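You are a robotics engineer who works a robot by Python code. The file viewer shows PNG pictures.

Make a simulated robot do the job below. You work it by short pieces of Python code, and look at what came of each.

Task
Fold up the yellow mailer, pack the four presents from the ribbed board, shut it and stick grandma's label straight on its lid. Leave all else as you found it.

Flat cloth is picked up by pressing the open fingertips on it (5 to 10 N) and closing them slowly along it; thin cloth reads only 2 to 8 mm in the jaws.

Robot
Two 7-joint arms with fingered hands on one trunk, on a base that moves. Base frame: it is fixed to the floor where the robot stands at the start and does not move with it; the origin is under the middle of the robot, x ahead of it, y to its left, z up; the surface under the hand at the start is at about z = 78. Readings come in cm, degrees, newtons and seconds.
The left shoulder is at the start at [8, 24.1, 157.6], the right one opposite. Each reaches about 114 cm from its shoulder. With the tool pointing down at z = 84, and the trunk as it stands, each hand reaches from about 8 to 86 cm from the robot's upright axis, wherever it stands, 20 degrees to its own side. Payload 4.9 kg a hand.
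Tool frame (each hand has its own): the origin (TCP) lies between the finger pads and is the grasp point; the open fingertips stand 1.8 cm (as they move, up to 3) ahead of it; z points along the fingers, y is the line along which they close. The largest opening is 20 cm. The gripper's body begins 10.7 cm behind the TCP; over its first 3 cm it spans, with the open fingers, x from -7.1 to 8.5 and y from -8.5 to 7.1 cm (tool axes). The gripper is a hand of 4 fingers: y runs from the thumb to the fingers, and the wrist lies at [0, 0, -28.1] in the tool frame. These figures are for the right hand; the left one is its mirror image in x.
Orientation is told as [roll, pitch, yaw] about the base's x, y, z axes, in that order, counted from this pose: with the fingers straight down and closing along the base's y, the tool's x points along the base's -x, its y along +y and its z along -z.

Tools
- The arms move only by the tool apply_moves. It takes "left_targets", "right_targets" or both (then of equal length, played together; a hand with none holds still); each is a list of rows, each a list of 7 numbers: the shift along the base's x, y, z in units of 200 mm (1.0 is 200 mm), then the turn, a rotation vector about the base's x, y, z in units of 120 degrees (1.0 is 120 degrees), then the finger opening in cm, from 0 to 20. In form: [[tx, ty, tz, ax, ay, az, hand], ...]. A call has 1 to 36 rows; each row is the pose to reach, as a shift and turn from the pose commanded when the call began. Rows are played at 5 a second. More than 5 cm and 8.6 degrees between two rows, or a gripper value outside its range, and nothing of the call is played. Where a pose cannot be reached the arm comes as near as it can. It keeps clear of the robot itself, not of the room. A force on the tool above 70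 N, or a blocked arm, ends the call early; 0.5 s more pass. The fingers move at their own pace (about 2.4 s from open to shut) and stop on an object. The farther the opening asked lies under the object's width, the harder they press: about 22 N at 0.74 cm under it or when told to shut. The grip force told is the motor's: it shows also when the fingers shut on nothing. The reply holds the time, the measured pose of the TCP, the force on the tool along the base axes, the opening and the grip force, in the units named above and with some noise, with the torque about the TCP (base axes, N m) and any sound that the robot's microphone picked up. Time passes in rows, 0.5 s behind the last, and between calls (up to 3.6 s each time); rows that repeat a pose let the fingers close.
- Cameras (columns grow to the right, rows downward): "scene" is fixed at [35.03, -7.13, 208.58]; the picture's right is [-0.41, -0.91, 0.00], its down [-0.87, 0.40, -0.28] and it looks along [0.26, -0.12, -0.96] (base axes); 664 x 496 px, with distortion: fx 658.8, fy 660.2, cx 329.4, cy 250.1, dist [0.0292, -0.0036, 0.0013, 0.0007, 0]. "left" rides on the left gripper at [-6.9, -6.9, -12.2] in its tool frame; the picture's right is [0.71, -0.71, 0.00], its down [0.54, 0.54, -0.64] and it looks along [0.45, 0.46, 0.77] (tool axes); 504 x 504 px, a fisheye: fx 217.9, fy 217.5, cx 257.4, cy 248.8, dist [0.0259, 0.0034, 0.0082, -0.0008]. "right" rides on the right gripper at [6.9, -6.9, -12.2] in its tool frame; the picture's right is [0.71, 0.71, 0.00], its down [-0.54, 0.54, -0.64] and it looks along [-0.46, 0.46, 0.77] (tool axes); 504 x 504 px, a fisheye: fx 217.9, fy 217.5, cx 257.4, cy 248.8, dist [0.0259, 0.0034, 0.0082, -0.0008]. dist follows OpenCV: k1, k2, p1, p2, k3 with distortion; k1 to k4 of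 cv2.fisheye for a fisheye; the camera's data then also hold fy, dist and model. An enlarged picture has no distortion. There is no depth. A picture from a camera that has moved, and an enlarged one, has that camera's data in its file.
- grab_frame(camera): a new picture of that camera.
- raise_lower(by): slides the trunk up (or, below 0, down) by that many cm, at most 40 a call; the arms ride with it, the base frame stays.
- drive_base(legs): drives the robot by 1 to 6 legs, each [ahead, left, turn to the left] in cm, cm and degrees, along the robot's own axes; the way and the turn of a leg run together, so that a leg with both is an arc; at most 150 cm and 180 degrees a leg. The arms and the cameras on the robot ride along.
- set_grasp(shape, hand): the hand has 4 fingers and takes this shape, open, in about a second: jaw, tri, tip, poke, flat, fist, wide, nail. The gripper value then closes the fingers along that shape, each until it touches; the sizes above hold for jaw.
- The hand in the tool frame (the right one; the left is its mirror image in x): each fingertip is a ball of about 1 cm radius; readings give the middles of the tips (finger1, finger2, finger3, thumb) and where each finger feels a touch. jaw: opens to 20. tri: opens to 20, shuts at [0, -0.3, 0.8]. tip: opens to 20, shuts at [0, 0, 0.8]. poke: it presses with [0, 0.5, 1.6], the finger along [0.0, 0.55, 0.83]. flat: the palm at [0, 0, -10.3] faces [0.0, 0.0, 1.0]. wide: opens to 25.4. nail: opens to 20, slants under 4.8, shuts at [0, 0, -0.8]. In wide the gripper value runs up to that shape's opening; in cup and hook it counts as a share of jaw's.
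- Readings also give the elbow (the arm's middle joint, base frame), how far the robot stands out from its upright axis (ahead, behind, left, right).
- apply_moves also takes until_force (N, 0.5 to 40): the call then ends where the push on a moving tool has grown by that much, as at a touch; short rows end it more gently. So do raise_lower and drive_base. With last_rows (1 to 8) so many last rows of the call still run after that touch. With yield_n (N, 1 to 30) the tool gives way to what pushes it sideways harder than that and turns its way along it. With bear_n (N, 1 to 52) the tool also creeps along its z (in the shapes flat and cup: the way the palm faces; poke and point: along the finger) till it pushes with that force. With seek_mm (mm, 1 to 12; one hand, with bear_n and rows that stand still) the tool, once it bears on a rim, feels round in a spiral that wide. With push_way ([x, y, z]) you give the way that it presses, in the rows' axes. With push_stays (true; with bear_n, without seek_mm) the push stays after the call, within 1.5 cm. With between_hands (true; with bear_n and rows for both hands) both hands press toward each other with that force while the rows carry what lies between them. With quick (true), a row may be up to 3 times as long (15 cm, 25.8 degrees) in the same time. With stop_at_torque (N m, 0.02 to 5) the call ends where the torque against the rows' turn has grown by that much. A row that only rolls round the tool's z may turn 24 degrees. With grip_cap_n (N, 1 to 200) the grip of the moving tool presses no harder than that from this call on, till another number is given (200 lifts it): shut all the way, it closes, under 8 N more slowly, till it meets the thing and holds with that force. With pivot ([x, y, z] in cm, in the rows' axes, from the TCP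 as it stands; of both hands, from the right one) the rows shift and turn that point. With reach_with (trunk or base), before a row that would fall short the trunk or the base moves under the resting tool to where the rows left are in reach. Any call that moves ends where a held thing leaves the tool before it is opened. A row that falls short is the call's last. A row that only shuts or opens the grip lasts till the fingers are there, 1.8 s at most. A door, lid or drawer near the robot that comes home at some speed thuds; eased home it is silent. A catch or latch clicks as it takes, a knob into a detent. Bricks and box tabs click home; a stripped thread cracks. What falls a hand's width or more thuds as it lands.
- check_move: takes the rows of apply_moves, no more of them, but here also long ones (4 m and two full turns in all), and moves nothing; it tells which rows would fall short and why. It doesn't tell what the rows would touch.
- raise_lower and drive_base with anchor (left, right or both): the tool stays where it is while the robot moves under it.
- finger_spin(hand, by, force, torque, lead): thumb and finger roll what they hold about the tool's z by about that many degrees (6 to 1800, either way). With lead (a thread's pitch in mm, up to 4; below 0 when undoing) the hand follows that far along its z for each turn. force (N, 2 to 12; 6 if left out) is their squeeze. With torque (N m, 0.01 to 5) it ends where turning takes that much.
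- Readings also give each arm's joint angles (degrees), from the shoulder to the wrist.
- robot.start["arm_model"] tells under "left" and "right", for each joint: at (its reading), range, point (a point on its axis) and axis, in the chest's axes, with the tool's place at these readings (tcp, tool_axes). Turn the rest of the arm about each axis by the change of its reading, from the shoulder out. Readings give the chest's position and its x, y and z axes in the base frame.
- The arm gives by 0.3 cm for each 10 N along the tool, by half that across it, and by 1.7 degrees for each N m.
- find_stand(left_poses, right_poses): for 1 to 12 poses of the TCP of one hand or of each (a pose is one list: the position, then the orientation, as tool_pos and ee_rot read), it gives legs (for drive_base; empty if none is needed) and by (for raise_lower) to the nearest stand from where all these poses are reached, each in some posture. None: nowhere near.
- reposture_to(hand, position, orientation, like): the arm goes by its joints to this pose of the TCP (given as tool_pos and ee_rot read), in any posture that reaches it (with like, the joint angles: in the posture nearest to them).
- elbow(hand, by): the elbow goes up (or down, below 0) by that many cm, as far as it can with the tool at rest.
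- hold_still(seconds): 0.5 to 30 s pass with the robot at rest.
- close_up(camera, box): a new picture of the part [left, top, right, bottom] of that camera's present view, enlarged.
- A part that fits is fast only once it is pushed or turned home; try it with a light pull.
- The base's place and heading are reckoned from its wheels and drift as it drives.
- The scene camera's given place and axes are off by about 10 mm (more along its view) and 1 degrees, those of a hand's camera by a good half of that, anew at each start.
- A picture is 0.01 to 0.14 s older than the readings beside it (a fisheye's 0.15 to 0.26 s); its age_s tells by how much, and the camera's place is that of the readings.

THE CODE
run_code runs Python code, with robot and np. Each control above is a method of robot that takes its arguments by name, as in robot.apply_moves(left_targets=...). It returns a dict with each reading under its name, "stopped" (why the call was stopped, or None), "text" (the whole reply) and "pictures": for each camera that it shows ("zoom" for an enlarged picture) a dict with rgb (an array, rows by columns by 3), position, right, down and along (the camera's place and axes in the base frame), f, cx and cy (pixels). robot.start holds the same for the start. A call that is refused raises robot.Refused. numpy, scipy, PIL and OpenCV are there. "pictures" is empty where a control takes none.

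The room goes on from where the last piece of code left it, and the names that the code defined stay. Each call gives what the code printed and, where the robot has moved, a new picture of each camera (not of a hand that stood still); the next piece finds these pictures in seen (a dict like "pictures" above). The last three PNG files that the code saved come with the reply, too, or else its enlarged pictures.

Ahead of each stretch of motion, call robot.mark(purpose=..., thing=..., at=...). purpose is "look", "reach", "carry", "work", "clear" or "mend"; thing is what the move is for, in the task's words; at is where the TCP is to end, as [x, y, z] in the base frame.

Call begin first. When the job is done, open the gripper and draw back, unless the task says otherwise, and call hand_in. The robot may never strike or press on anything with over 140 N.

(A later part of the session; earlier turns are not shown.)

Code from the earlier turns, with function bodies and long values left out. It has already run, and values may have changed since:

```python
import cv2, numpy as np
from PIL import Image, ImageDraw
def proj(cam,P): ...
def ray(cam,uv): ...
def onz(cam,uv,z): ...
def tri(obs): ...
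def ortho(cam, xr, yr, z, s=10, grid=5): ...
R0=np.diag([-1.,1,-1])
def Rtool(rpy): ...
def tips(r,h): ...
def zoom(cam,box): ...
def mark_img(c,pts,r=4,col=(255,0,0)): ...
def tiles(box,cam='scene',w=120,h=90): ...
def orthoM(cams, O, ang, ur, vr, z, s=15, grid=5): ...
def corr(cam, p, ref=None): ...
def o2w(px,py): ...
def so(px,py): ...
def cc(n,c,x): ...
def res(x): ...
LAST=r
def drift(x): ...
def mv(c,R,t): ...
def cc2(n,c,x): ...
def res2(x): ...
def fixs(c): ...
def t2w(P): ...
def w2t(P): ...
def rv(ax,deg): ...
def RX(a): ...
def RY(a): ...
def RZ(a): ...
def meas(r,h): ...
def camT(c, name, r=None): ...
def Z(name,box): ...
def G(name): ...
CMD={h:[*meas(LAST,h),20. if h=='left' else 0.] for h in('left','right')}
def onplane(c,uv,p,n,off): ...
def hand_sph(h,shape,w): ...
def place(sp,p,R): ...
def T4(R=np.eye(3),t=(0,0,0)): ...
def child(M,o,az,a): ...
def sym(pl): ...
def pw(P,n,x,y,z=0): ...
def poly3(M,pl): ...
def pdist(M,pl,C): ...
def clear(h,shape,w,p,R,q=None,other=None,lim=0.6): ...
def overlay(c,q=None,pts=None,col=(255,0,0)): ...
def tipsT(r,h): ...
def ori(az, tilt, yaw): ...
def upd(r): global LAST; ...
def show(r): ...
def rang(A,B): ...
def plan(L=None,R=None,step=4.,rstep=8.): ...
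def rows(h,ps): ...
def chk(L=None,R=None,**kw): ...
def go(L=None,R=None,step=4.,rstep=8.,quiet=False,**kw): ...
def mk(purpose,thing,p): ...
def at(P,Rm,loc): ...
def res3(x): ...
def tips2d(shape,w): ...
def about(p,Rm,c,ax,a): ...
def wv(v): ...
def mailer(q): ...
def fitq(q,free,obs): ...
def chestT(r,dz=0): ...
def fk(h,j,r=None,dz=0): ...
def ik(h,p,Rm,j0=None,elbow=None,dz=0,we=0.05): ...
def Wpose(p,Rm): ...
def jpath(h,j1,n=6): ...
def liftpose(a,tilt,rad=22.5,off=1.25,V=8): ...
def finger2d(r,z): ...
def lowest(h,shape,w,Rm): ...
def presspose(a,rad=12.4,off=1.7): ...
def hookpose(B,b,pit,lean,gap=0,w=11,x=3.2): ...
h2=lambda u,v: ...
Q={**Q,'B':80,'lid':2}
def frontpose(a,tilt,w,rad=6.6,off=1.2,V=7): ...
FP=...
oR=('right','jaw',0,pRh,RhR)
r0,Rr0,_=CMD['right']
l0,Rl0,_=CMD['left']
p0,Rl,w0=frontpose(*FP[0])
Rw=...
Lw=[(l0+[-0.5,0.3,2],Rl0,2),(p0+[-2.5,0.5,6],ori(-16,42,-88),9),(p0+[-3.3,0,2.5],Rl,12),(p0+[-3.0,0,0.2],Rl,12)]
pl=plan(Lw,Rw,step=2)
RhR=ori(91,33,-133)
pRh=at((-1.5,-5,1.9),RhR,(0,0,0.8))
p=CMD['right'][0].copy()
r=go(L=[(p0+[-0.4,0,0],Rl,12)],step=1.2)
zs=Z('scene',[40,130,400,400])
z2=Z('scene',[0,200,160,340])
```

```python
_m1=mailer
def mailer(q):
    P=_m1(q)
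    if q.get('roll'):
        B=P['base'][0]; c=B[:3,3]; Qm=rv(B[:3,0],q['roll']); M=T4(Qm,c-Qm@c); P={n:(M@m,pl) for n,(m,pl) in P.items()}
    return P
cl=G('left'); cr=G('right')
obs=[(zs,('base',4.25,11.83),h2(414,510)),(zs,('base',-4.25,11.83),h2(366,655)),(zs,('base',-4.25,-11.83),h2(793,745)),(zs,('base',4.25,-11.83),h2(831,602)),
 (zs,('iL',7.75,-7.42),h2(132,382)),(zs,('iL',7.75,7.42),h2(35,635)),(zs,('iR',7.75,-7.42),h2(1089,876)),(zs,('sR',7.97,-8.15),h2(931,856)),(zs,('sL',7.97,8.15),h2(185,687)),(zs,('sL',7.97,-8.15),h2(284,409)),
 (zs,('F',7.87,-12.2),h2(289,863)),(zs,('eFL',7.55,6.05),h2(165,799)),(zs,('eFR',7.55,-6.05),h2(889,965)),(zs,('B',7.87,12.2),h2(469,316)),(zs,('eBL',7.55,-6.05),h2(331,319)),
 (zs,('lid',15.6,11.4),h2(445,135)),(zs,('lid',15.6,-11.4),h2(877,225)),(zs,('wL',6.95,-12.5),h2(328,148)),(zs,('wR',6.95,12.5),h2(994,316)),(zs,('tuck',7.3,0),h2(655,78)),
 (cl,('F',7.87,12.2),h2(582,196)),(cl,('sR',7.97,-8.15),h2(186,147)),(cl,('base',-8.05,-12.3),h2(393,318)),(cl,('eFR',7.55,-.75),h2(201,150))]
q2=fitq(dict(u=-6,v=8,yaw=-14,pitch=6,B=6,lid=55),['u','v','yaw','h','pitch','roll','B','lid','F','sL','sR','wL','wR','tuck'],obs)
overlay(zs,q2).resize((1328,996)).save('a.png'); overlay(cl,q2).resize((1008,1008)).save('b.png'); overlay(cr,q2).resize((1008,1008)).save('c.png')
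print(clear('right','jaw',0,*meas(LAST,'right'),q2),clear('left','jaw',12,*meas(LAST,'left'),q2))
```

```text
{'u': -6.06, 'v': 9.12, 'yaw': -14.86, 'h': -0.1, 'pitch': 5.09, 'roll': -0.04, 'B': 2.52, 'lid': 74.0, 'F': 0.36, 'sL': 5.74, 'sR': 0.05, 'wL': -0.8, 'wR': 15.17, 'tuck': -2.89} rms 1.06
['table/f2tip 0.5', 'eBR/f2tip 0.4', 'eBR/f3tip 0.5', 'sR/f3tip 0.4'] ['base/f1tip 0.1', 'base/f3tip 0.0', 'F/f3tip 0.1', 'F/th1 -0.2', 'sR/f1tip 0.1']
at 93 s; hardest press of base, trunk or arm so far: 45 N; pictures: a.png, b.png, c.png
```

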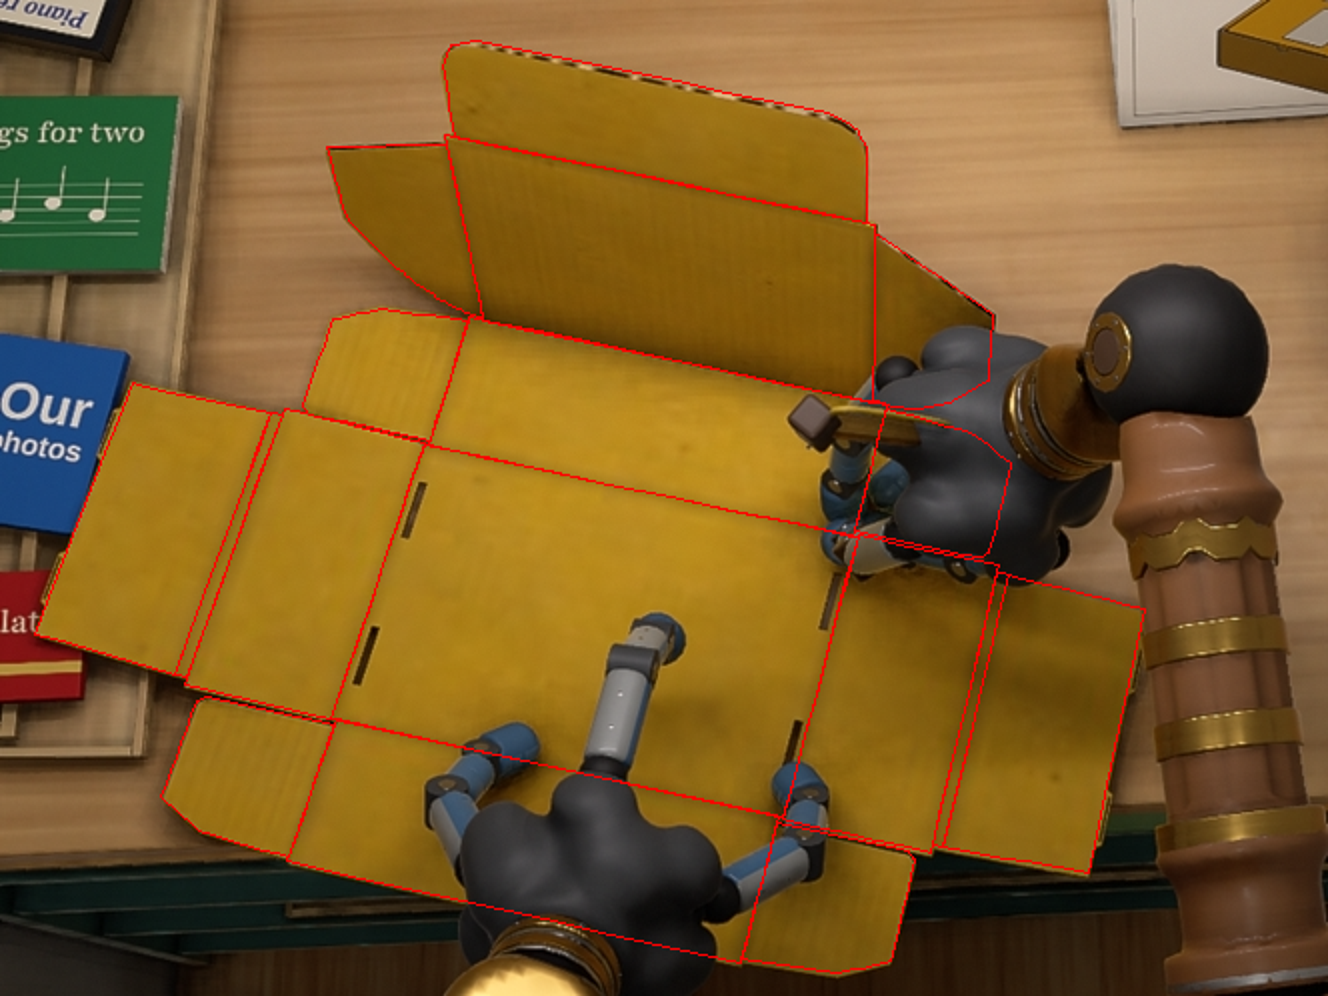

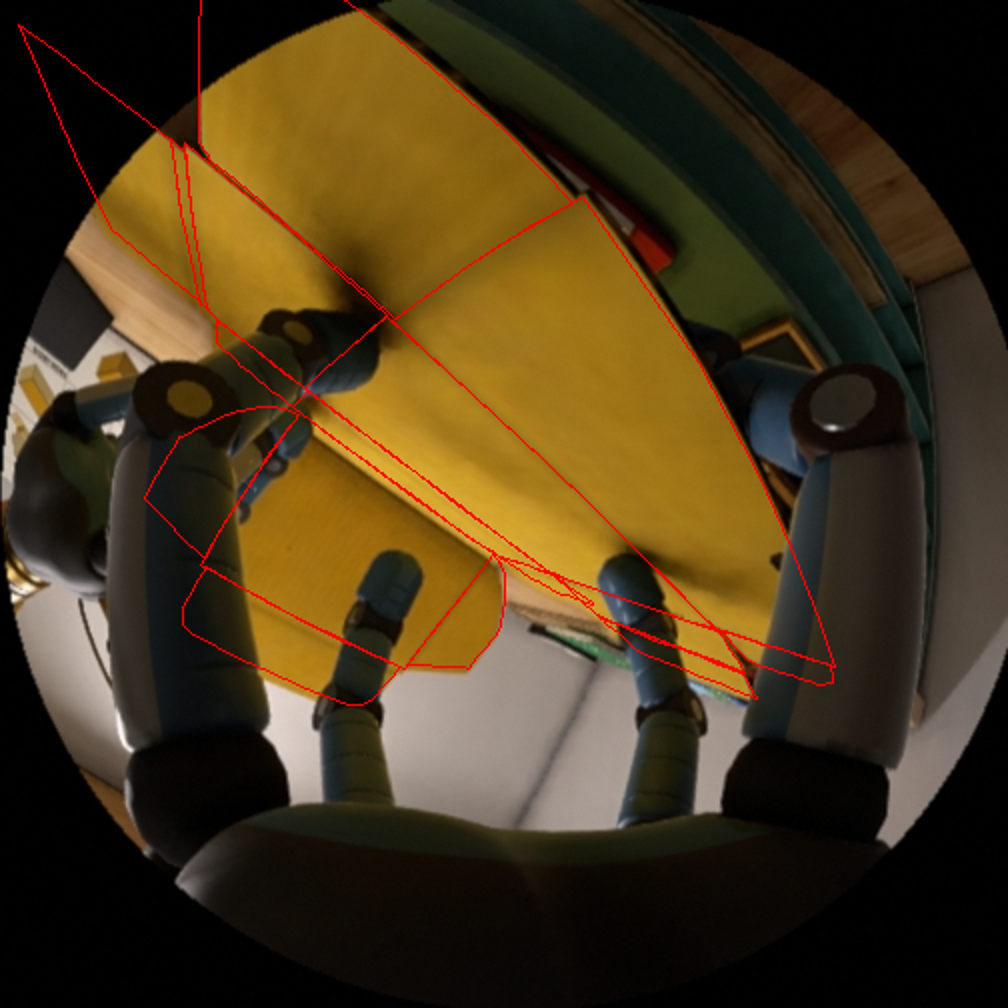

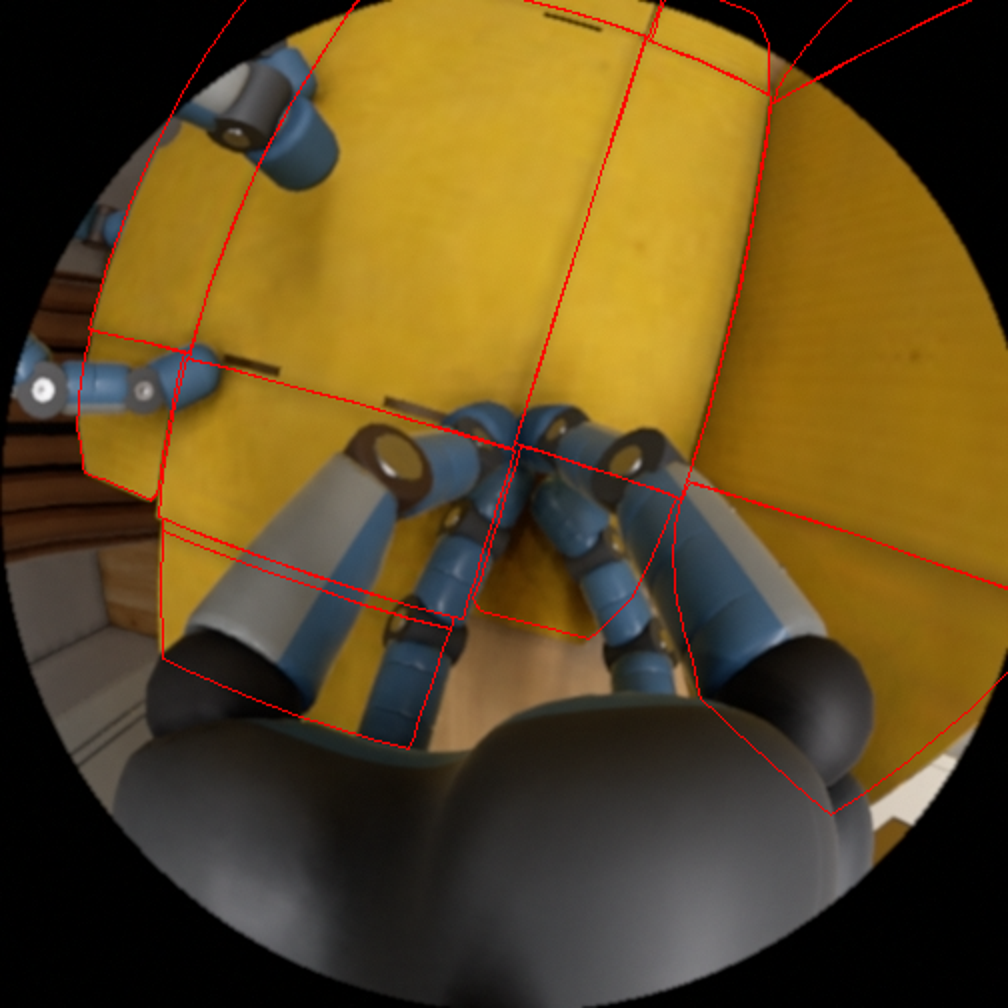

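```python
def bf(q,P): return RZ(q.get('yaw',0))@np.array(P,float)+[q['u'],q['v'],0]
def bR(q,Rm): return RZ(q.get('yaw',0))@Rm
Q={'u':q2['u'],'v':q2['v'],'yaw':q2['yaw']}
l0,Rl0,_=CMD['left']; hb=bf(Q,(7.96,0,0.1)); ax=bR(Q,np.eye(3))[:,1]
pa,Ra=about(l0,Rl0,hb,ax,7); pb,Rb_=about(l0,Rl0,hb,ax,13)
out=rv(ax,18)@bR(Q,np.eye(3))@np.array([-1,0,0])
mk('mend','yellow mailer',pb+5*out)
r=go(L=[(pa+0.7*out,Rl0,12),(pb+2.5*out,Rl0,12),(pb+5*out+[0,0,1.5],Rl0,12)],step=1.5)
zs=Z('scene',[40,130,400,400]); overlay(zs,{**q2,'pitch':18,'B':18,'sL':0}).resize((1328,996)).save('a.png')
```

```text
t 95.4 stopped: None trunk 149.74
left jaw p [-17.97   6.97   9.35] z [ 0.61 -0.11 -0.79] y [ 0.78 -0.14  0.62] F [-0.71  0.15 -0.2 ] w 11.98 g 0.0 
    j [-5.5, -41.5, -19.2, 129.7, -20.4, -52.5, 12.5] elbow [-73.59  24.81  35.98]
right jaw p [-1.29 -5.57  2.48] z [-0.03  0.55 -0.83] y [ 0.72 -0.56 -0.4 ] F [ 1.73 -4.37 15.5 ] w 0.01 g 22.0 
    j [5.6, 0.9, -9.7, 93.0, 33.9, -92.6, 49.1] elbow [-41.95 -24.17  27.33]
  > right_still pressing with: 17
  > right_touch: [-, -, [-0.32, 0.15, 1.23], -]
  > left joints allow a turn about the tool's z of: [250.0, 0.0]
  > hardest press of base, trunk or arm so far: 45 N
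at 95 s; hardest press of base, trunk or arm so far: 45 N; pictures: scene, left, a.png
```

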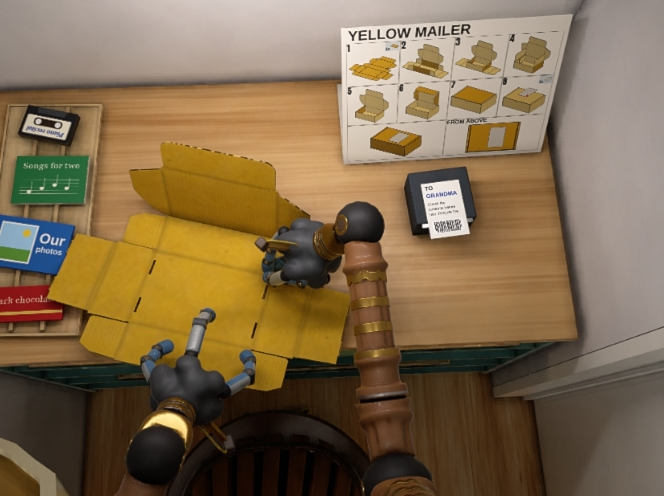

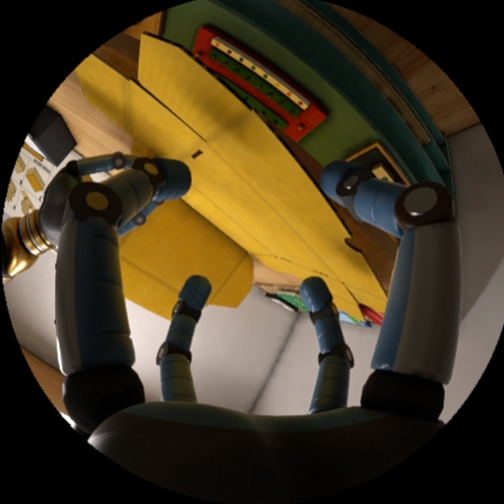

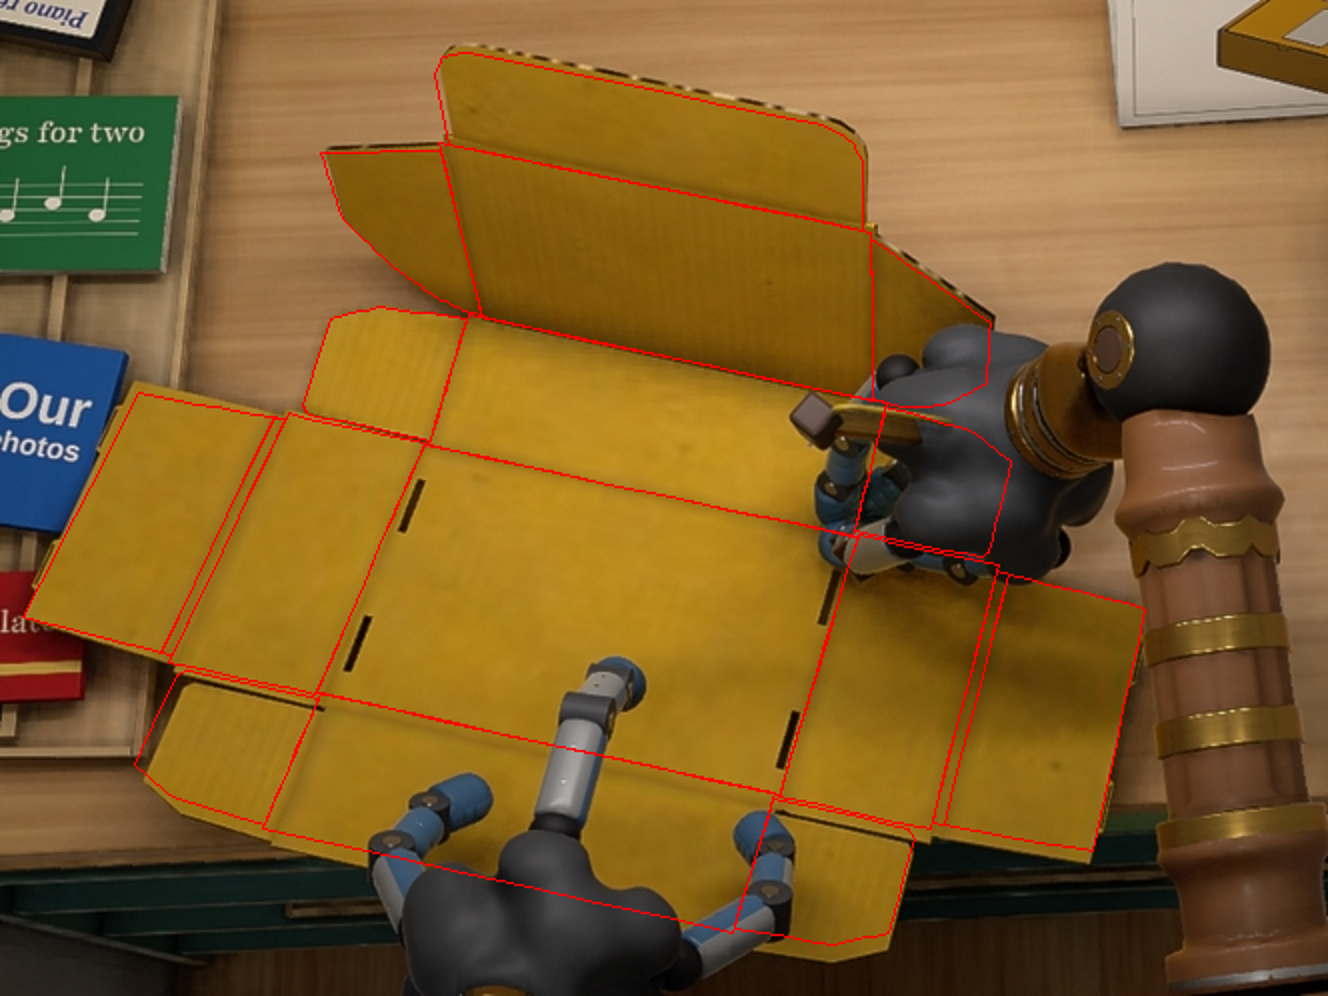

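```python
qA={**Q,'pitch':15,'B':15,'lid':72,'wR':15}
oR=('right','jaw',0,*meas(LAST,'right'))
def flatpose(a,tilt,off=1.6):
    q={**qA,'lid':a}; c=pw(mailer(q),'lid',13.2,6.5,off); Rm=bR(Q,ori(-8,tilt,-75)); return at(c,Rm,(0,0,0.8)),Rm,q
l0,Rl0,_=CMD['left']
FL=[(72,50,5),(72,50,1.8),(55,42,1.6),(38,33,1.6),(22,25,1.6),(8,20,1.6),(0,18,1.6)]
Lw=[(l0+[1,2,7],ori(-15,42,-97),8)]+[(*flatpose(*a)[:2],0) for a in FL]
pl=plan(Lw[:2],step=2)
for p,Rm,w in pl['left']:
    c=clear('left','jaw',w,p,Rm,qA,oR,lim=1.2)
    if c: print(p,c)
for a in FL:
    p,Rm,q=flatpose(*a); print(a,p,clear('left','jaw',0,p,Rm,q,oR))
chk(L=Lw)
```

```text
[-17.72   7.47  11.1 ] ['F/thtip -0.6']
[-17.47   7.97  12.85] ['F/thtip 1.1']
(72, 50, 5) [ 9.63 11.77 14.7 ] []
(72, 50, 1.8) [12.57 10.99 13.71] ['lid/f2tip 0.3']
(55, 42, 1.6) [16.41  9.96 12.42] ['lid/f1tip 0.5', 'lid/f2tip 0.3', 'lid/f3tip 0.5']
(38, 33, 1.6) [19.55  9.12 10.15] ['lid/f1tip 0.6', 'lid/f2tip 0.4', 'lid/f3tip 0.5']
(22, 25, 1.6) [21.79  8.51  7.24] ['lid/f1tip 0.6', 'lid/f2tip 0.5', 'lid/f3tip 0.4', 'lid/thtip 0.5']
(8, 20, 1.6) [23.01  8.17  4.26] ['lid/f3tip 0.4', 'lid/thtip 0.3']
(0, 18, 1.6) [23.38  8.07  2.45] ['table/thtip 0.4', 'lid/f3tip 0.4', 'lid/thtip 0.2']
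every row is in reach
left fingertips at the last pose, as now bent (base frame): [[94.3, -14.4, 80.5], [103.2, -10.4, 81.7], [99.5, -1.6, 78.8], [90.6, -5.7, 77.7]]
at 96 s; hardest press of base, trunk or arm so far: 45 N; pictures: scene
```

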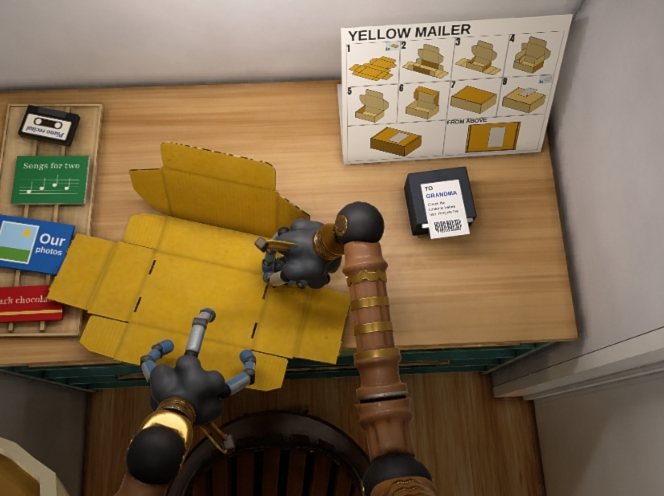

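```python
Lw=[(l0+[-2,0.3,1.5],Rl0,12),(l0+[-1.2,1.5,7],ori(-15,42,-98),10)]+[(*flatpose(*a)[:2],0) for a in FL]
pl=plan(Lw[:3],step=1)
print([(p,c) for p,Rm,w in pl['left'] for c in [clear('left','jaw',w,p,Rm,qA,oR,lim=1.0)] if c])
mk('mend','yellow mailer',Lw[-1][0])
r=go(L=Lw,step=[2.5,3,3.2,1.6,2.2,2.2,2,1.6,1],quiet=True)
p,Rm,_=CMD['left']
r=go(L=[(p,Rm,0)]*2,bear_n=5,push_way=[0,0,-1])
zs=Z('scene',[40,110,400,380]); overlay(zs,{**qA,'lid':0}).resize((1328,996)).save('a.png')
```

```text
[]
t 102.1 stopped: None trunk 149.74
left jaw p [23.52  7.97  2.46] z [ 0.28 -0.11 -0.95] y [0.96 0.02 0.28] F [0.38 1.22 6.1 ] w 0.03 g 22.5 
    j [-9.7, 23.9, -2.8, 67.4, 4.3, -73.6, 12.1] elbow [-25.18  19.64  32.48]
right jaw p [-1.43 -5.64  2.33] z [-0.03  0.56 -0.83] y [ 0.72 -0.56 -0.4 ] F [-0.7  -2.86 16.4 ] w 0.01 g 21.8 
    j [5.6, 0.7, -9.7, 93.1, 33.9, -92.7, 49.0] elbow [-42.03 -24.12  27.03]
  > left_mean force: [0.8, 0.64, 3.4]
  > right_mean force: [-2.22, -2.92, 16.44]
  > right_still pressing with: 17
  > left joints allow a turn about the tool's z of: [240.0, -170.0]
  > hardest press of base, trunk or arm so far: 45 N
at 102 s; hardest press of base, trunk or arm so far: 45 N; pictures: scene, left, a.png
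```

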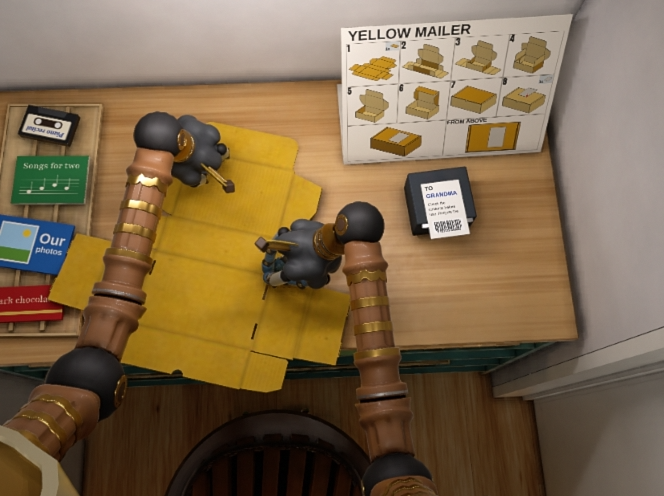

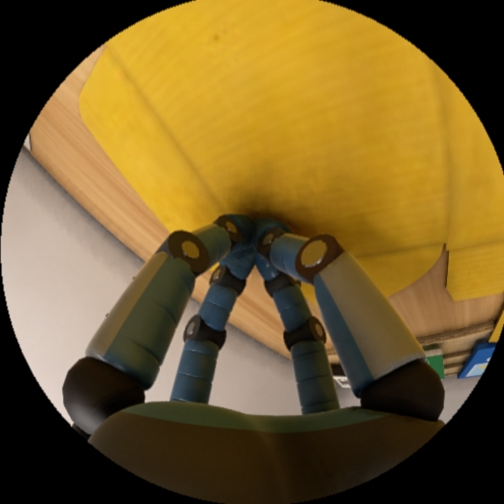

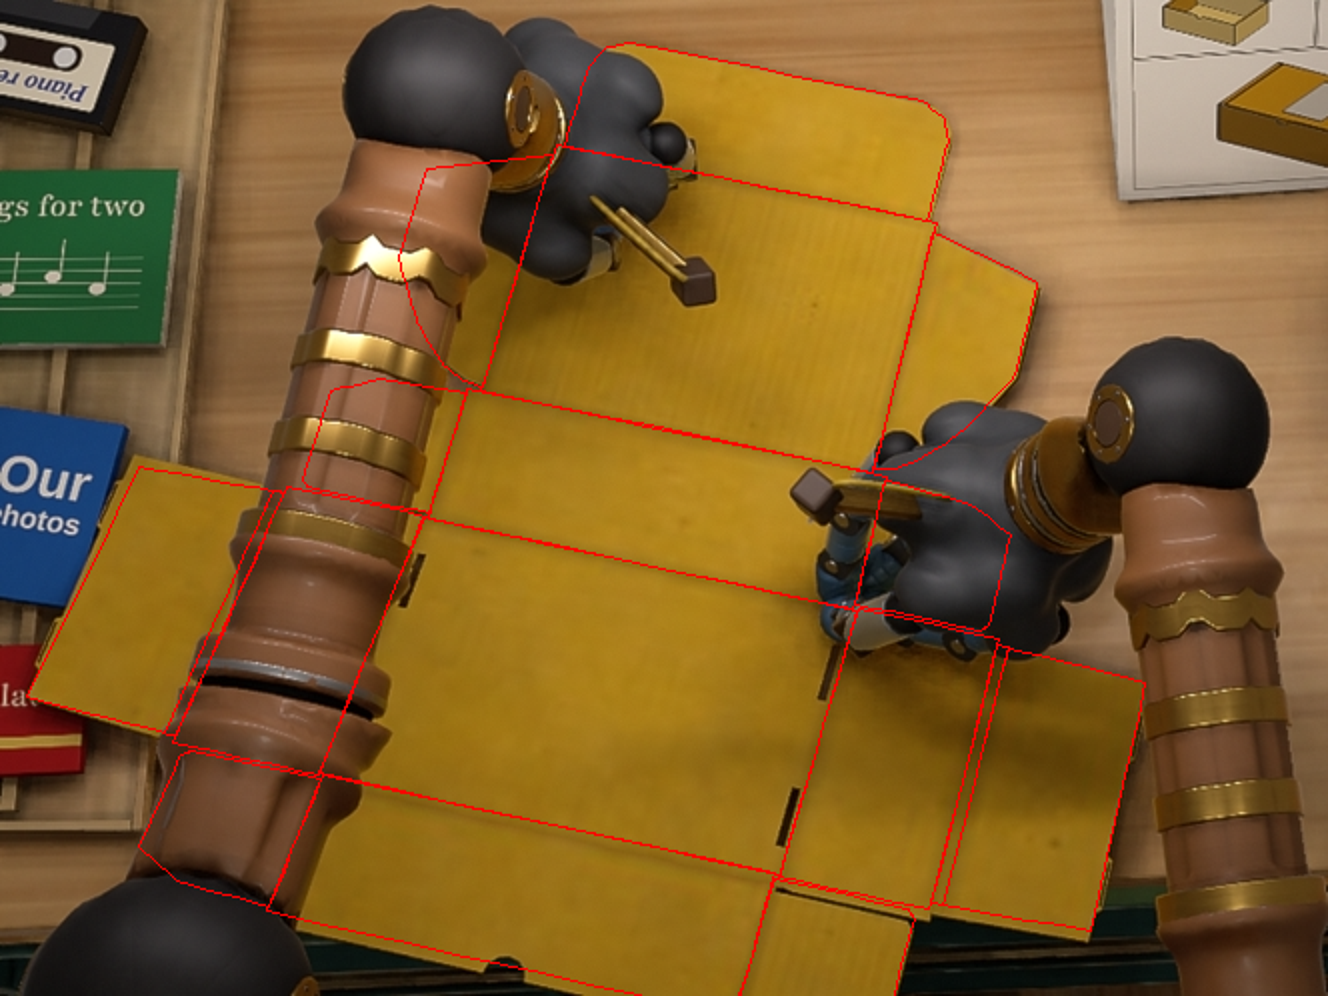

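```python
RhL=bR(Q,ori(-25,52,-70))
def presspose(a,rad=12.6,off=1.7):
    p=at(bf(Q,(7.96-rad,3.5,0.1+off)),RhL,(0,0,0.8)); return about(p,RhL,hb,ax,a)
l0,Rl0,_=CMD['left']
Lw=[(l0+[-2.5,0.7,5.5],Rl0,0),(l0+[-14,3,10],bR(Q,ori(-18,30,-72)),0),(*presspose(16,off=4.5),0),(*presspose(14,off=2),0),(*presspose(6,off=1.8),0),(*presspose(0,off=1.9),0)]
pl=plan(Lw[:3],step=1.5); qB={**qA,'lid':18}
print([(p,c) for p,Rm,w in pl['left'][4:] for c in [clear('left','jaw',w,p,Rm,qB,oR,lim=1.0)] if c])
print(clear('left','jaw',0,*presspose(0,off=1.6),{**Q,'B':128,'lid':26},lim=1.5))
chk(L=Lw)
```

```text
[]
['table/f32 0.1', 'base/f1tip 1.1', 'base/f2tip 1.1', 'base/f32 -0.1', 'base/th2 -0.1', 'F/f31 0.4', 'F/th2 0.0', 'lid/f10 0.4', 'lid/f20 -1.3', 'lid/palm -2.1', 'tuck/f10 0.2', 'tuck/f20 0.7', 'tuck/neck -1.4', 'tuck/palm -2.5', 'wL/f20 -0.1', 'wL/palm -1.2']
every row is in reach
left fingertips at the last pose, as now bent (base frame): [[67.7, 8.9, 80.6], [68.9, 9.6, 80.5], [68.6, 10.4, 79.4], [67.5, 9.7, 79.5]]
at 102 s; hardest press of base, trunk or arm so far: 45 N; pictures: scene
```

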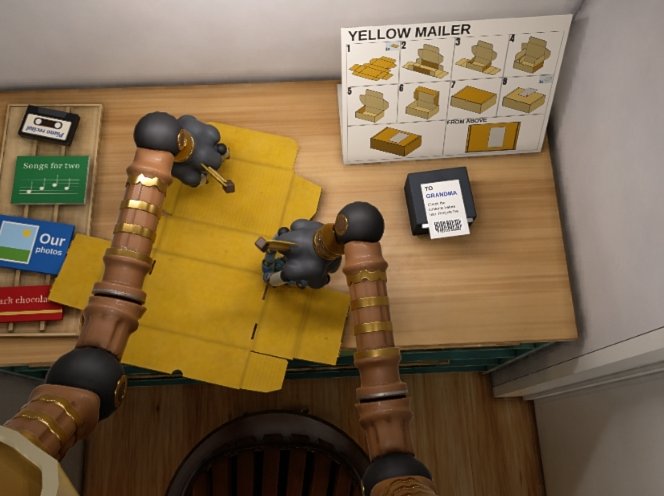

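```python
def mind(h,shape,w,p,Rm,q,names):
    sp,nm=hand_sph(h,shape,w); C,r=place(sp,p,Rm); P=mailer(q); return min((pdist(*P[n],C)-r).min() for n in names)
q0={'u':0,'v':0,'B':131,'lid':26}
res_=[]
for x,y in((-5,7),(-5,9),(-5,10.3),(-4,10.3)):
    best=[]
    for az in(-25,-35,-45,-55,-65):
        for tilt in(48,53):
            Rm=ori(az,tilt,az-45); p=at((x,y,1.75),Rm,(0,0,0.8))
            best.append((round(min(mind('left','jaw',0,p,Rm,q0,['lid','tuck']),9),1),round(mind('left','jaw',0,p,Rm,q0,['wL']),1),az,tilt))
    print(x,y,sorted(best,key=lambda t:-min(t[0],t[1]+1.5))[:4])
```

```text
-5 7 [(np.float64(-1.0), np.float64(-2.6), -55, 53), (np.float64(-1.2), np.float64(-2.4), -65, 53), (np.float64(-1.3), np.float64(-2.5), -55, 48), (np.float64(-1.3), np.float64(-1.8), -65, 48)]
-5 9 [(np.float64(-0.0), np.float64(-1.1), -65, 53), (np.float64(-0.2), np.float64(-1.2), -55, 53), (np.float64(-0.8), np.float64(-1.3), -45, 53), (np.float64(-0.9), np.float64(-1.3), -65, 48)]
-5 10.3 [(np.float64(0.8), np.float64(-1.1), -65, 53), (np.float64(0.3), np.float64(-1.2), -55, 53), (np.float64(0.1), np.float64(-1.3), -65, 48), (np.float64(-0.1), np.float64(-1.3), -45, 53)]
-4 10.3 [(np.float64(0.4), np.float64(-1.4), -65, 53), (np.float64(-0.0), np.float64(-1.2), -55, 53), (np.float64(-0.2), np.float64(-1.3), -65, 48), (np.float64(-0.5), np.float64(-1.1), -45, 53)]
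at 102 s; hardest press of base, trunk or arm so far: 45 N; pictures: none, as the robot has not moved
```

```python
RhL=bR(Q,ori(-20,53,-65))
def presspose(a,rad=13.2,off=1.7):
    p=at(bf(Q,(7.96-rad,3.5,0.1+off)),RhL,(0,0,0.8)); return about(p,RhL,hb,ax,a)
for B in(118,121,124): print(B,mind('left','jaw',0,*presspose(0),{**Q,'B':B,'lid':25},['lid','tuck','wL']))
Lw=[(l0+[-2.5,0.7,5.5],Rl0,0),(l0+[-14,3,10],bR(Q,ori(-16,30,-70)),0),(*presspose(16,off=4.5),0),(*presspose(14,off=2),0),(*presspose(6,off=1.8),0),(*presspose(0,off=1.95),0)]
mk('mend','yellow mailer',Lw[-1][0])
r=go(L=Lw,step=[2.5,4,4,1.5,1.5,0.8],quiet=True)
p=CMD['left'][0].copy()
r=go(L=[(p,RhL,0)]*4,bear_n=14,push_way=[0,0,-1],push_stays=True,quiet=True)
r0,Rr0,_=CMD['right']
r=go(R=[(r0+[-0.3,-1.5,4],Rr0,0),(r0+[3,-3,12],bR(Q,ori(90,28,-115)),5),(r0+[9,-4,17],bR(Q,ori(90,22,-92)),11)],step=[2,3.5,3.5])
zs=Z('scene',[40,110,400,380]); overlay(zs,{**Q,'B':14,'lid':16,'wR':15,'sL':10}).resize((1328,996)).save('a.png')
cr=G('right'); overlay(cr,{**Q,'B':14,'lid':16,'wR':15,'sL':10}).resize((1008,1008)).save('b.png')
```

```text
118 2.7269885024779628
121 1.4503572587368359
124 0.1298383987234506
t 110.1 stopped: None trunk 149.74
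left jaw p [-10.88  14.4    2.31] z [ 0.65 -0.46 -0.6 ] y [0.75 0.33 0.57] F [-4.19  1.89 12.9 ] w 0.03 g 22.4 
    j [-7.0, -34.7, 7.2, 111.3, 50.7, -39.2, -17.2] elbow [-68.74  26.94  32.83]
right jaw p [ 7.37 -9.39 18.45] z [ 0.08  0.36 -0.93] y [ 0.96 -0.28 -0.02] F [ 0.3   0.33 -0.4 ] w 10.94 g 0.1 
    j [5.0, 12.4, -11.8, 105.7, 24.1, -108.4, 33.2] elbow [-33.3  -24.67  28.94]
  > left_still pressing with: 14
  > right joints allow a turn about the tool's z of: [140.0, -210.0]
  > hardest press of base, trunk or arm so far: 45 N
at 110 s; hardest press of base, trunk or arm so far: 45 N; pictures: scene, right, left, a.png, b.png
```

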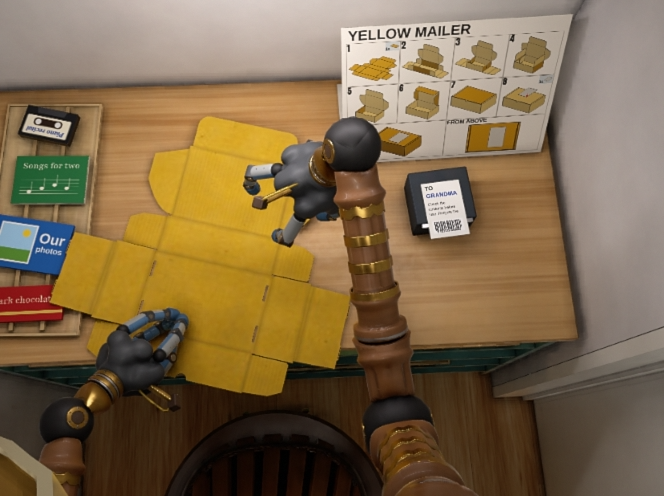

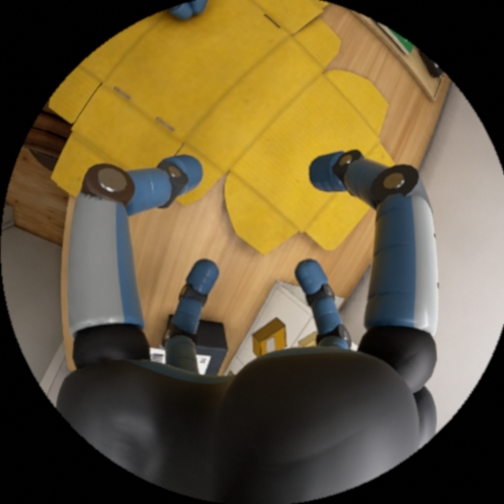

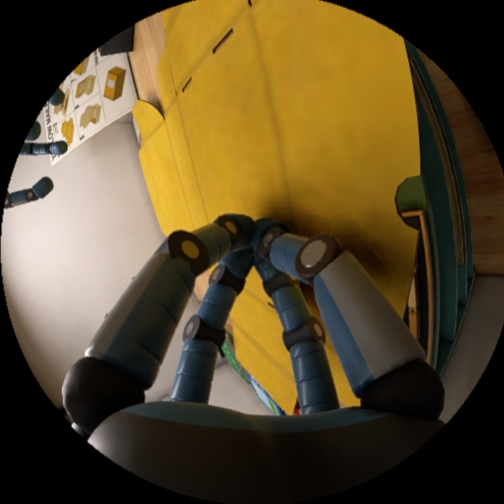

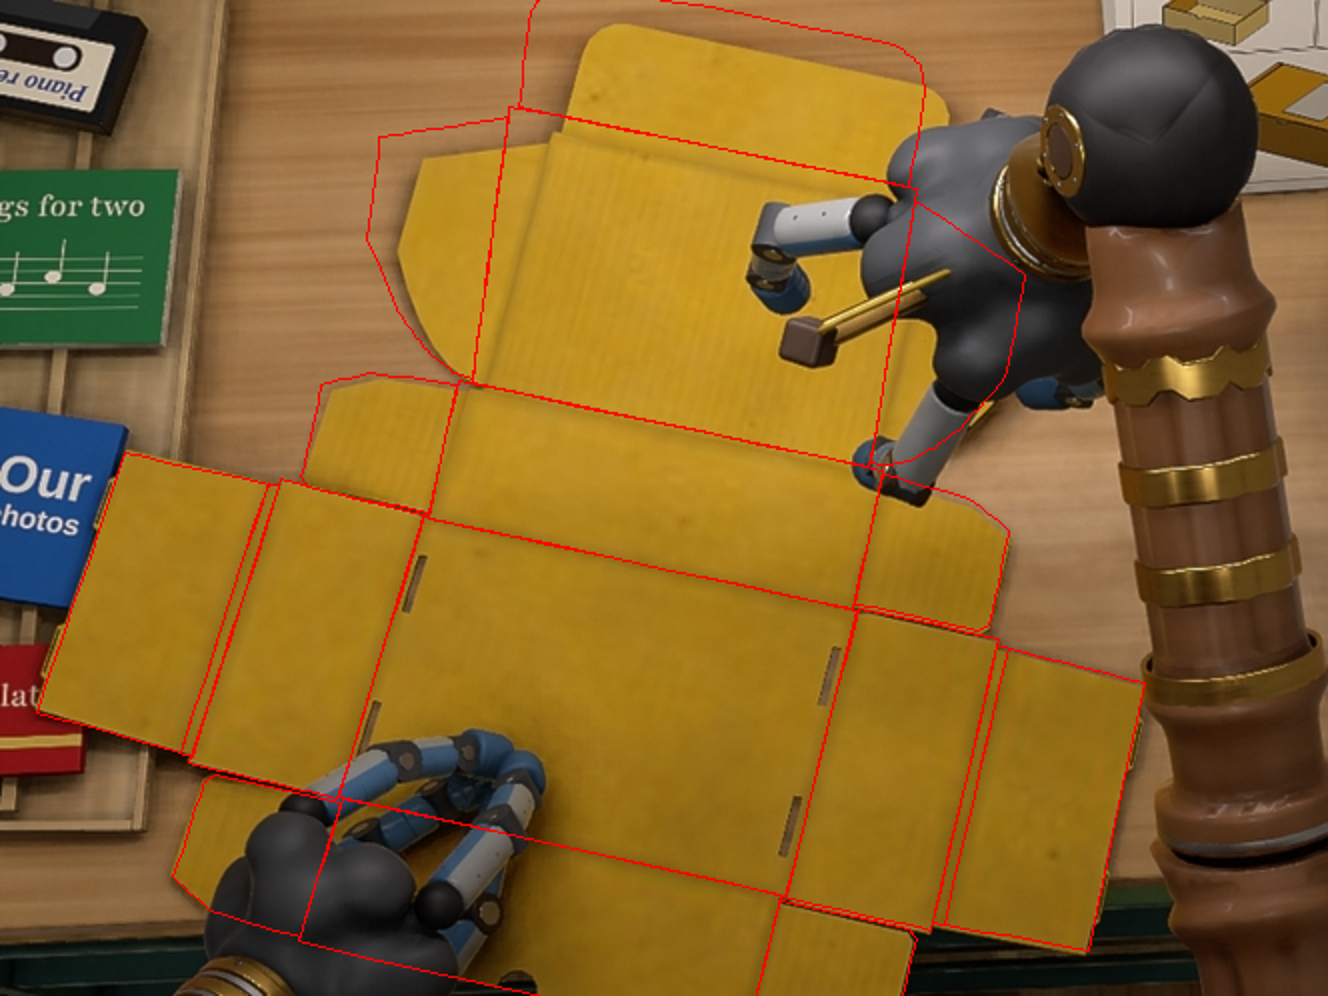

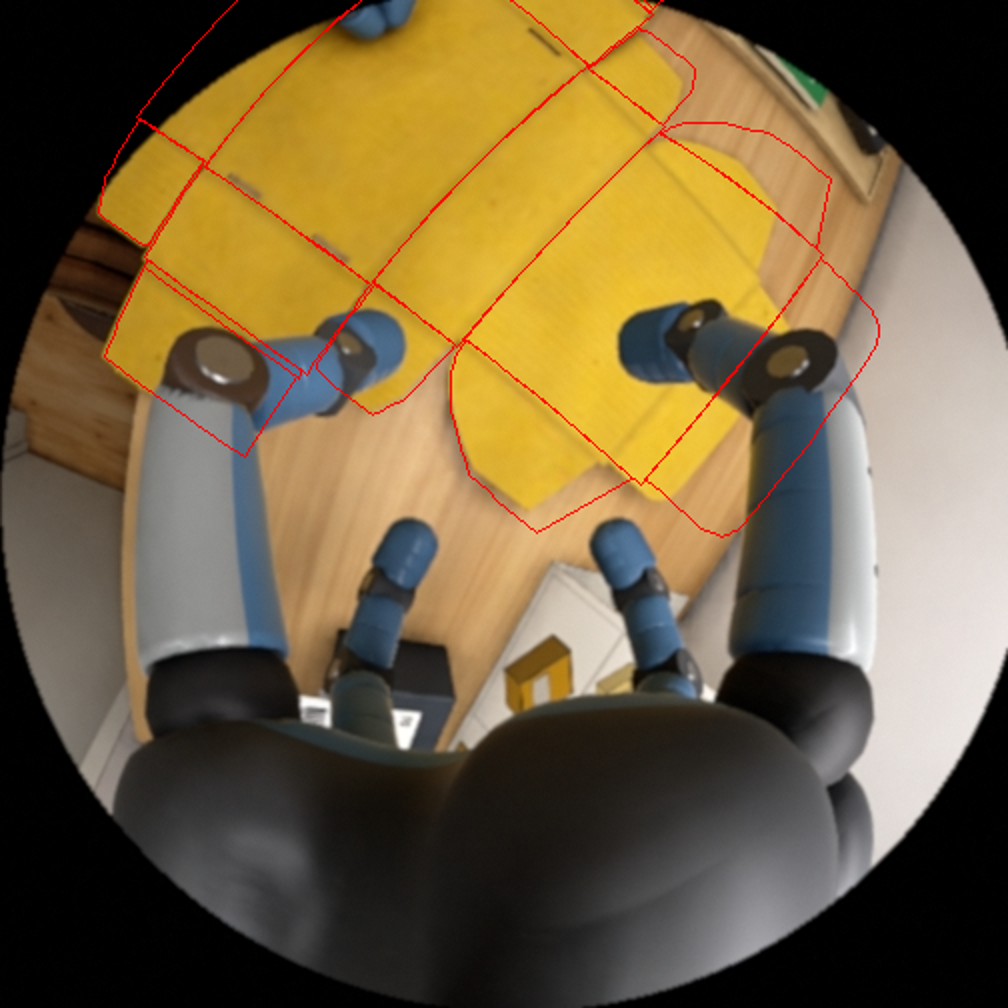

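```python
obs=[(zs,('base',4.25,11.83),h2(415,584)),(zs,('base',-4.25,-11.83),h2(791,826)),(zs,('base',4.25,-11.83),h2(829,676)),
 (zs,('iR',7.75,-7.42),h2(1088,950)),(zs,('lid',15.6,11.4),h2(552,132)),(zs,('wL',6.95,-12.5),h2(424,158)),(zs,('wL',6.95,-6.8),h2(397,253)),(zs,('eBL',7.55,-6.05),h2(331,392)),(zs,('eBR',7.55,6.05),h2(1009,537)),
 (cr,('wR',6.95,12.5),h2(528,510)),(cr,('lid',15.6,-11.4),h2(608,467)),(cr,('wL',6.95,-12.5),h2(777,207)),(cr,('eBL',7.55,-6.05),h2(679,75))]
q3=fitq({**Q,'B':8,'lid':2,'wR':15,'sL':10},['u','v','yaw','B','lid','wR','wL'],obs)
overlay(cr,q3).resize((1008,1008)).save('b.png'); P=mailer(q3); print(pw(P,'wR',3.2,13.7),pw(P,'wR',6.9,12.3),pw(P,'wR',6.9,7),pw(P,'tuck',7.2,0))
```

```text
{'u': -6.09, 'v': 9.12, 'yaw': -15.07, 'B': -1.9, 'lid': 10.1, 'wR': 6.41, 'wL': -2.36} rms 1.14
[ 18.42 -12.44   2.14] [ 16.07 -15.61   2.35] [ 11.   -14.25   1.59] [30.75 -0.8   3.06]
at 110 s; hardest press of base, trunk or arm so far: 45 N; pictures: b.png
```

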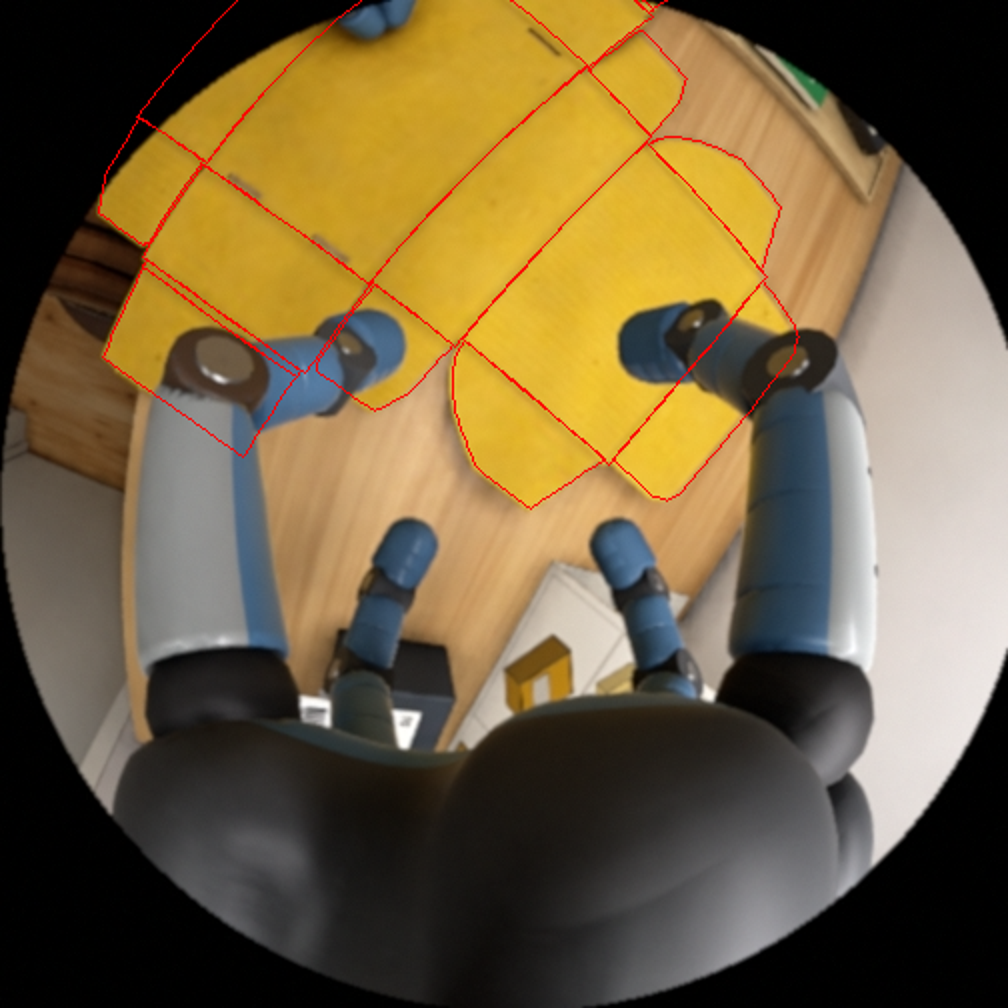

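```python
Q={'u':q3['u'],'v':q3['v'],'yaw':q3['yaw']}; oL=('left','jaw',0,*meas(LAST,'left'))
def hookpose(B,b,pit,lean,hl,w=11,x=3.0,wR=8):
    q={**Q,'B':B,'lid':b,'wR':wR}; P=mailer(q); c=pw(P,'wR',x,13.75)
    Rm=bR(Q,RY(-pit)@RX(lean)@RZ(-90)@R0)
    return at(c,Rm,hl),Rm,q
H0=(0,5.55,-1.3); H1=(0,5.5,-0.6)
HK=[(0,8,-26,4,(0,5.3,0.45)),(3,12,-26,6,H1),(12,17,-22,12,H0),(26,19,-10,18,H0),(42,20,8,22,H0),(58,20,24,23,H0),(74,20,37,25,H0),(88,20,47,28,H0),(102,19,55,32,H0),(115,19,62,36,H0),(127,19,68,40,H0)]
for a in HK:
    p,Rm,q=hookpose(*a); print(a[:2],p,p+Rm@[0,6.5,.8],clear('right','jaw',11,p,Rm,q,oL),p-28*Rm[:,2])
print(mind(*oL,hookpose(*HK[-1])[2],['lid','tuck','wL']))
chk(R=[(*hookpose(*a)[:2],11) for a in HK])
```

```text
(0, 8) [ 14.11 -11.09   5.14] [ 19.43 -12.47   1.58] ['table/f2tip 0.6', 'wR/f2tip 0.1'] [ 25.42 -16.16  30.25]
(3, 12) [ 13.14 -10.73   6.34] [ 18.46 -12.08   2.77] ['wR/f22 -0.0'] [ 24.16 -16.73  31.36]
(12, 17) [ 11.33 -10.03   9.64] [ 16.91 -11.36   6.48] ['wR/f22 -0.1'] [ 19.72 -18.32  35.04]
(26, 19) [ 8.39 -9.11 13.28] [ 14.51 -10.5   11.4 ] ['wR/f22 -0.1'] [ 10.61 -18.66  39.5 ]
(42, 20) [ 4.36 -7.93 15.69] [10.75 -9.34 15.86] ['wR/f22 -0.1'] [ -1.86 -17.12  41.39]
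(58, 20) [-0.04 -6.73 16.9 ] [ 6.07 -8.05 18.87] ['wR/f22 -0.1'] [-13.   -14.56  40.44]
(74, 20) [-4.81 -5.4  17.  ] [ 0.71 -6.53 20.34] ['wR/f22 -0.1'] [-22.63 -12.85  37.27]
(88, 20) [-9.01 -4.2  16.  ] [-4.14 -5.13 20.27] ['wR/f22 -0.1'] [-29.89 -12.19  32.86]
(102, 19) [-12.88  -3.08  14.12] [-8.63 -3.78 19.06] ['wR/f22 -0.1'] [-35.52 -12.35  27.74]
(115, 19) [-16.23  -2.1   11.37] [-12.61  -2.59  16.81] ['wR/f22 -0.1'] [-39.82 -12.79  22.01]
(127, 19) [-18.77  -1.34   8.15] [-15.74  -1.62  13.95] ['eFR/th1 0.4', 'wR/f22 -0.1'] [-42.66 -13.55  16.19]
0.7788923405678281
every row is in reach
right fingertips at the last pose, as now bent (base frame): [[54.7, 5.2, 87.6], [56.7, -2.4, 92.0], [55.0, -7.2, 84.5], [52.9, 0.4, 80.0]]
at 110 s; hardest press of base, trunk or arm so far: 45 N; pictures: scene
```

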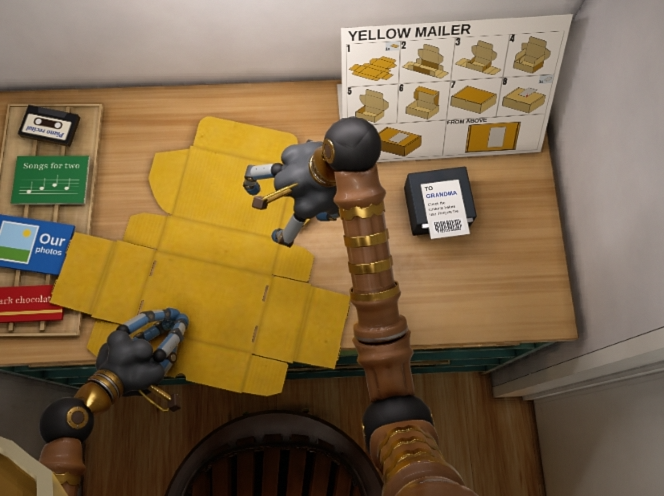

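```python
HK[7:]=[(88,20,45,31,H0),(102,19,52,38,H0),(115,19,57,45,H0),(127,19,62,51,H0)]
for a in HK[7:]:
    p,Rm,q=hookpose(*a); print(a[:2],p,clear('right','jaw',11,p,Rm,q,oL),p-28*Rm[:,2])
p,Rm,q=hookpose(*HK[0]); u_=bR(Q,np.eye(3))[:,0]
mk('reach','yellow mailer',p)
r=go(R=[(p+1.6*u_+[0,0,4],Rm,11),(p+1.3*u_+[0,0,-0.1],Rm,11),(p+[0,0,-0.15],Rm,11)]+[(*hookpose(*a)[:2],11) for a in HK[1:3]],step=[3.5,1.5,0.7,0.6,1.2])
cr=G('right'); overlay(cr,hookpose(*HK[2])[2],tipsT(r,'right')).resize((1008,1008)).save('b.png')
```

```text
(88, 20) [-9.18 -4.09 16.13] ['wR/f22 -0.1'] [-29.32 -13.61  33.1 ]
(102, 19) [-13.17  -2.89  14.3 ] ['wR/f22 -0.1'] [-34.44 -15.01  27.88]
(115, 19) [-16.74  -1.8   11.61] ['wR/f22 -0.1'] [-37.92 -16.6   22.4 ]
(127, 19) [-19.43  -0.98   8.38] ['lid/f2tip 0.4', 'wR/f2tip -0.2'] [-40.11 -17.95  16.66]
t 114.0 stopped: None trunk 149.69
left jaw p [-10.88  14.39   2.3 ] z [ 0.66 -0.46 -0.6 ] y [0.75 0.34 0.57] F [-2.17  1.94 14.6 ] w 0.03 g 21.8 
    j [-7.1, -34.8, 7.3, 111.2, 51.0, -39.0, -17.4] elbow [-68.61  27.03  33.  ]
right jaw p [ 11.44 -10.05   9.75] z [-0.3   0.29 -0.91] y [ 0.9  -0.24 -0.37] F [-0.61  0.19  0.3 ] w 10.97 g 0.1 
    j [1.6, 29.1, -11.0, 68.0, 26.4, -110.6, 31.3] elbow [-21.49 -24.04  34.74]
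  > left_still pressing with: 14
  > right joints allow a turn about the tool's z of: [150.0, -220.0]
  > hardest press of base, trunk or arm so far: 45 N
at 114 s; hardest press of base, trunk or arm so far: 45 N; pictures: scene, right, b.png
```

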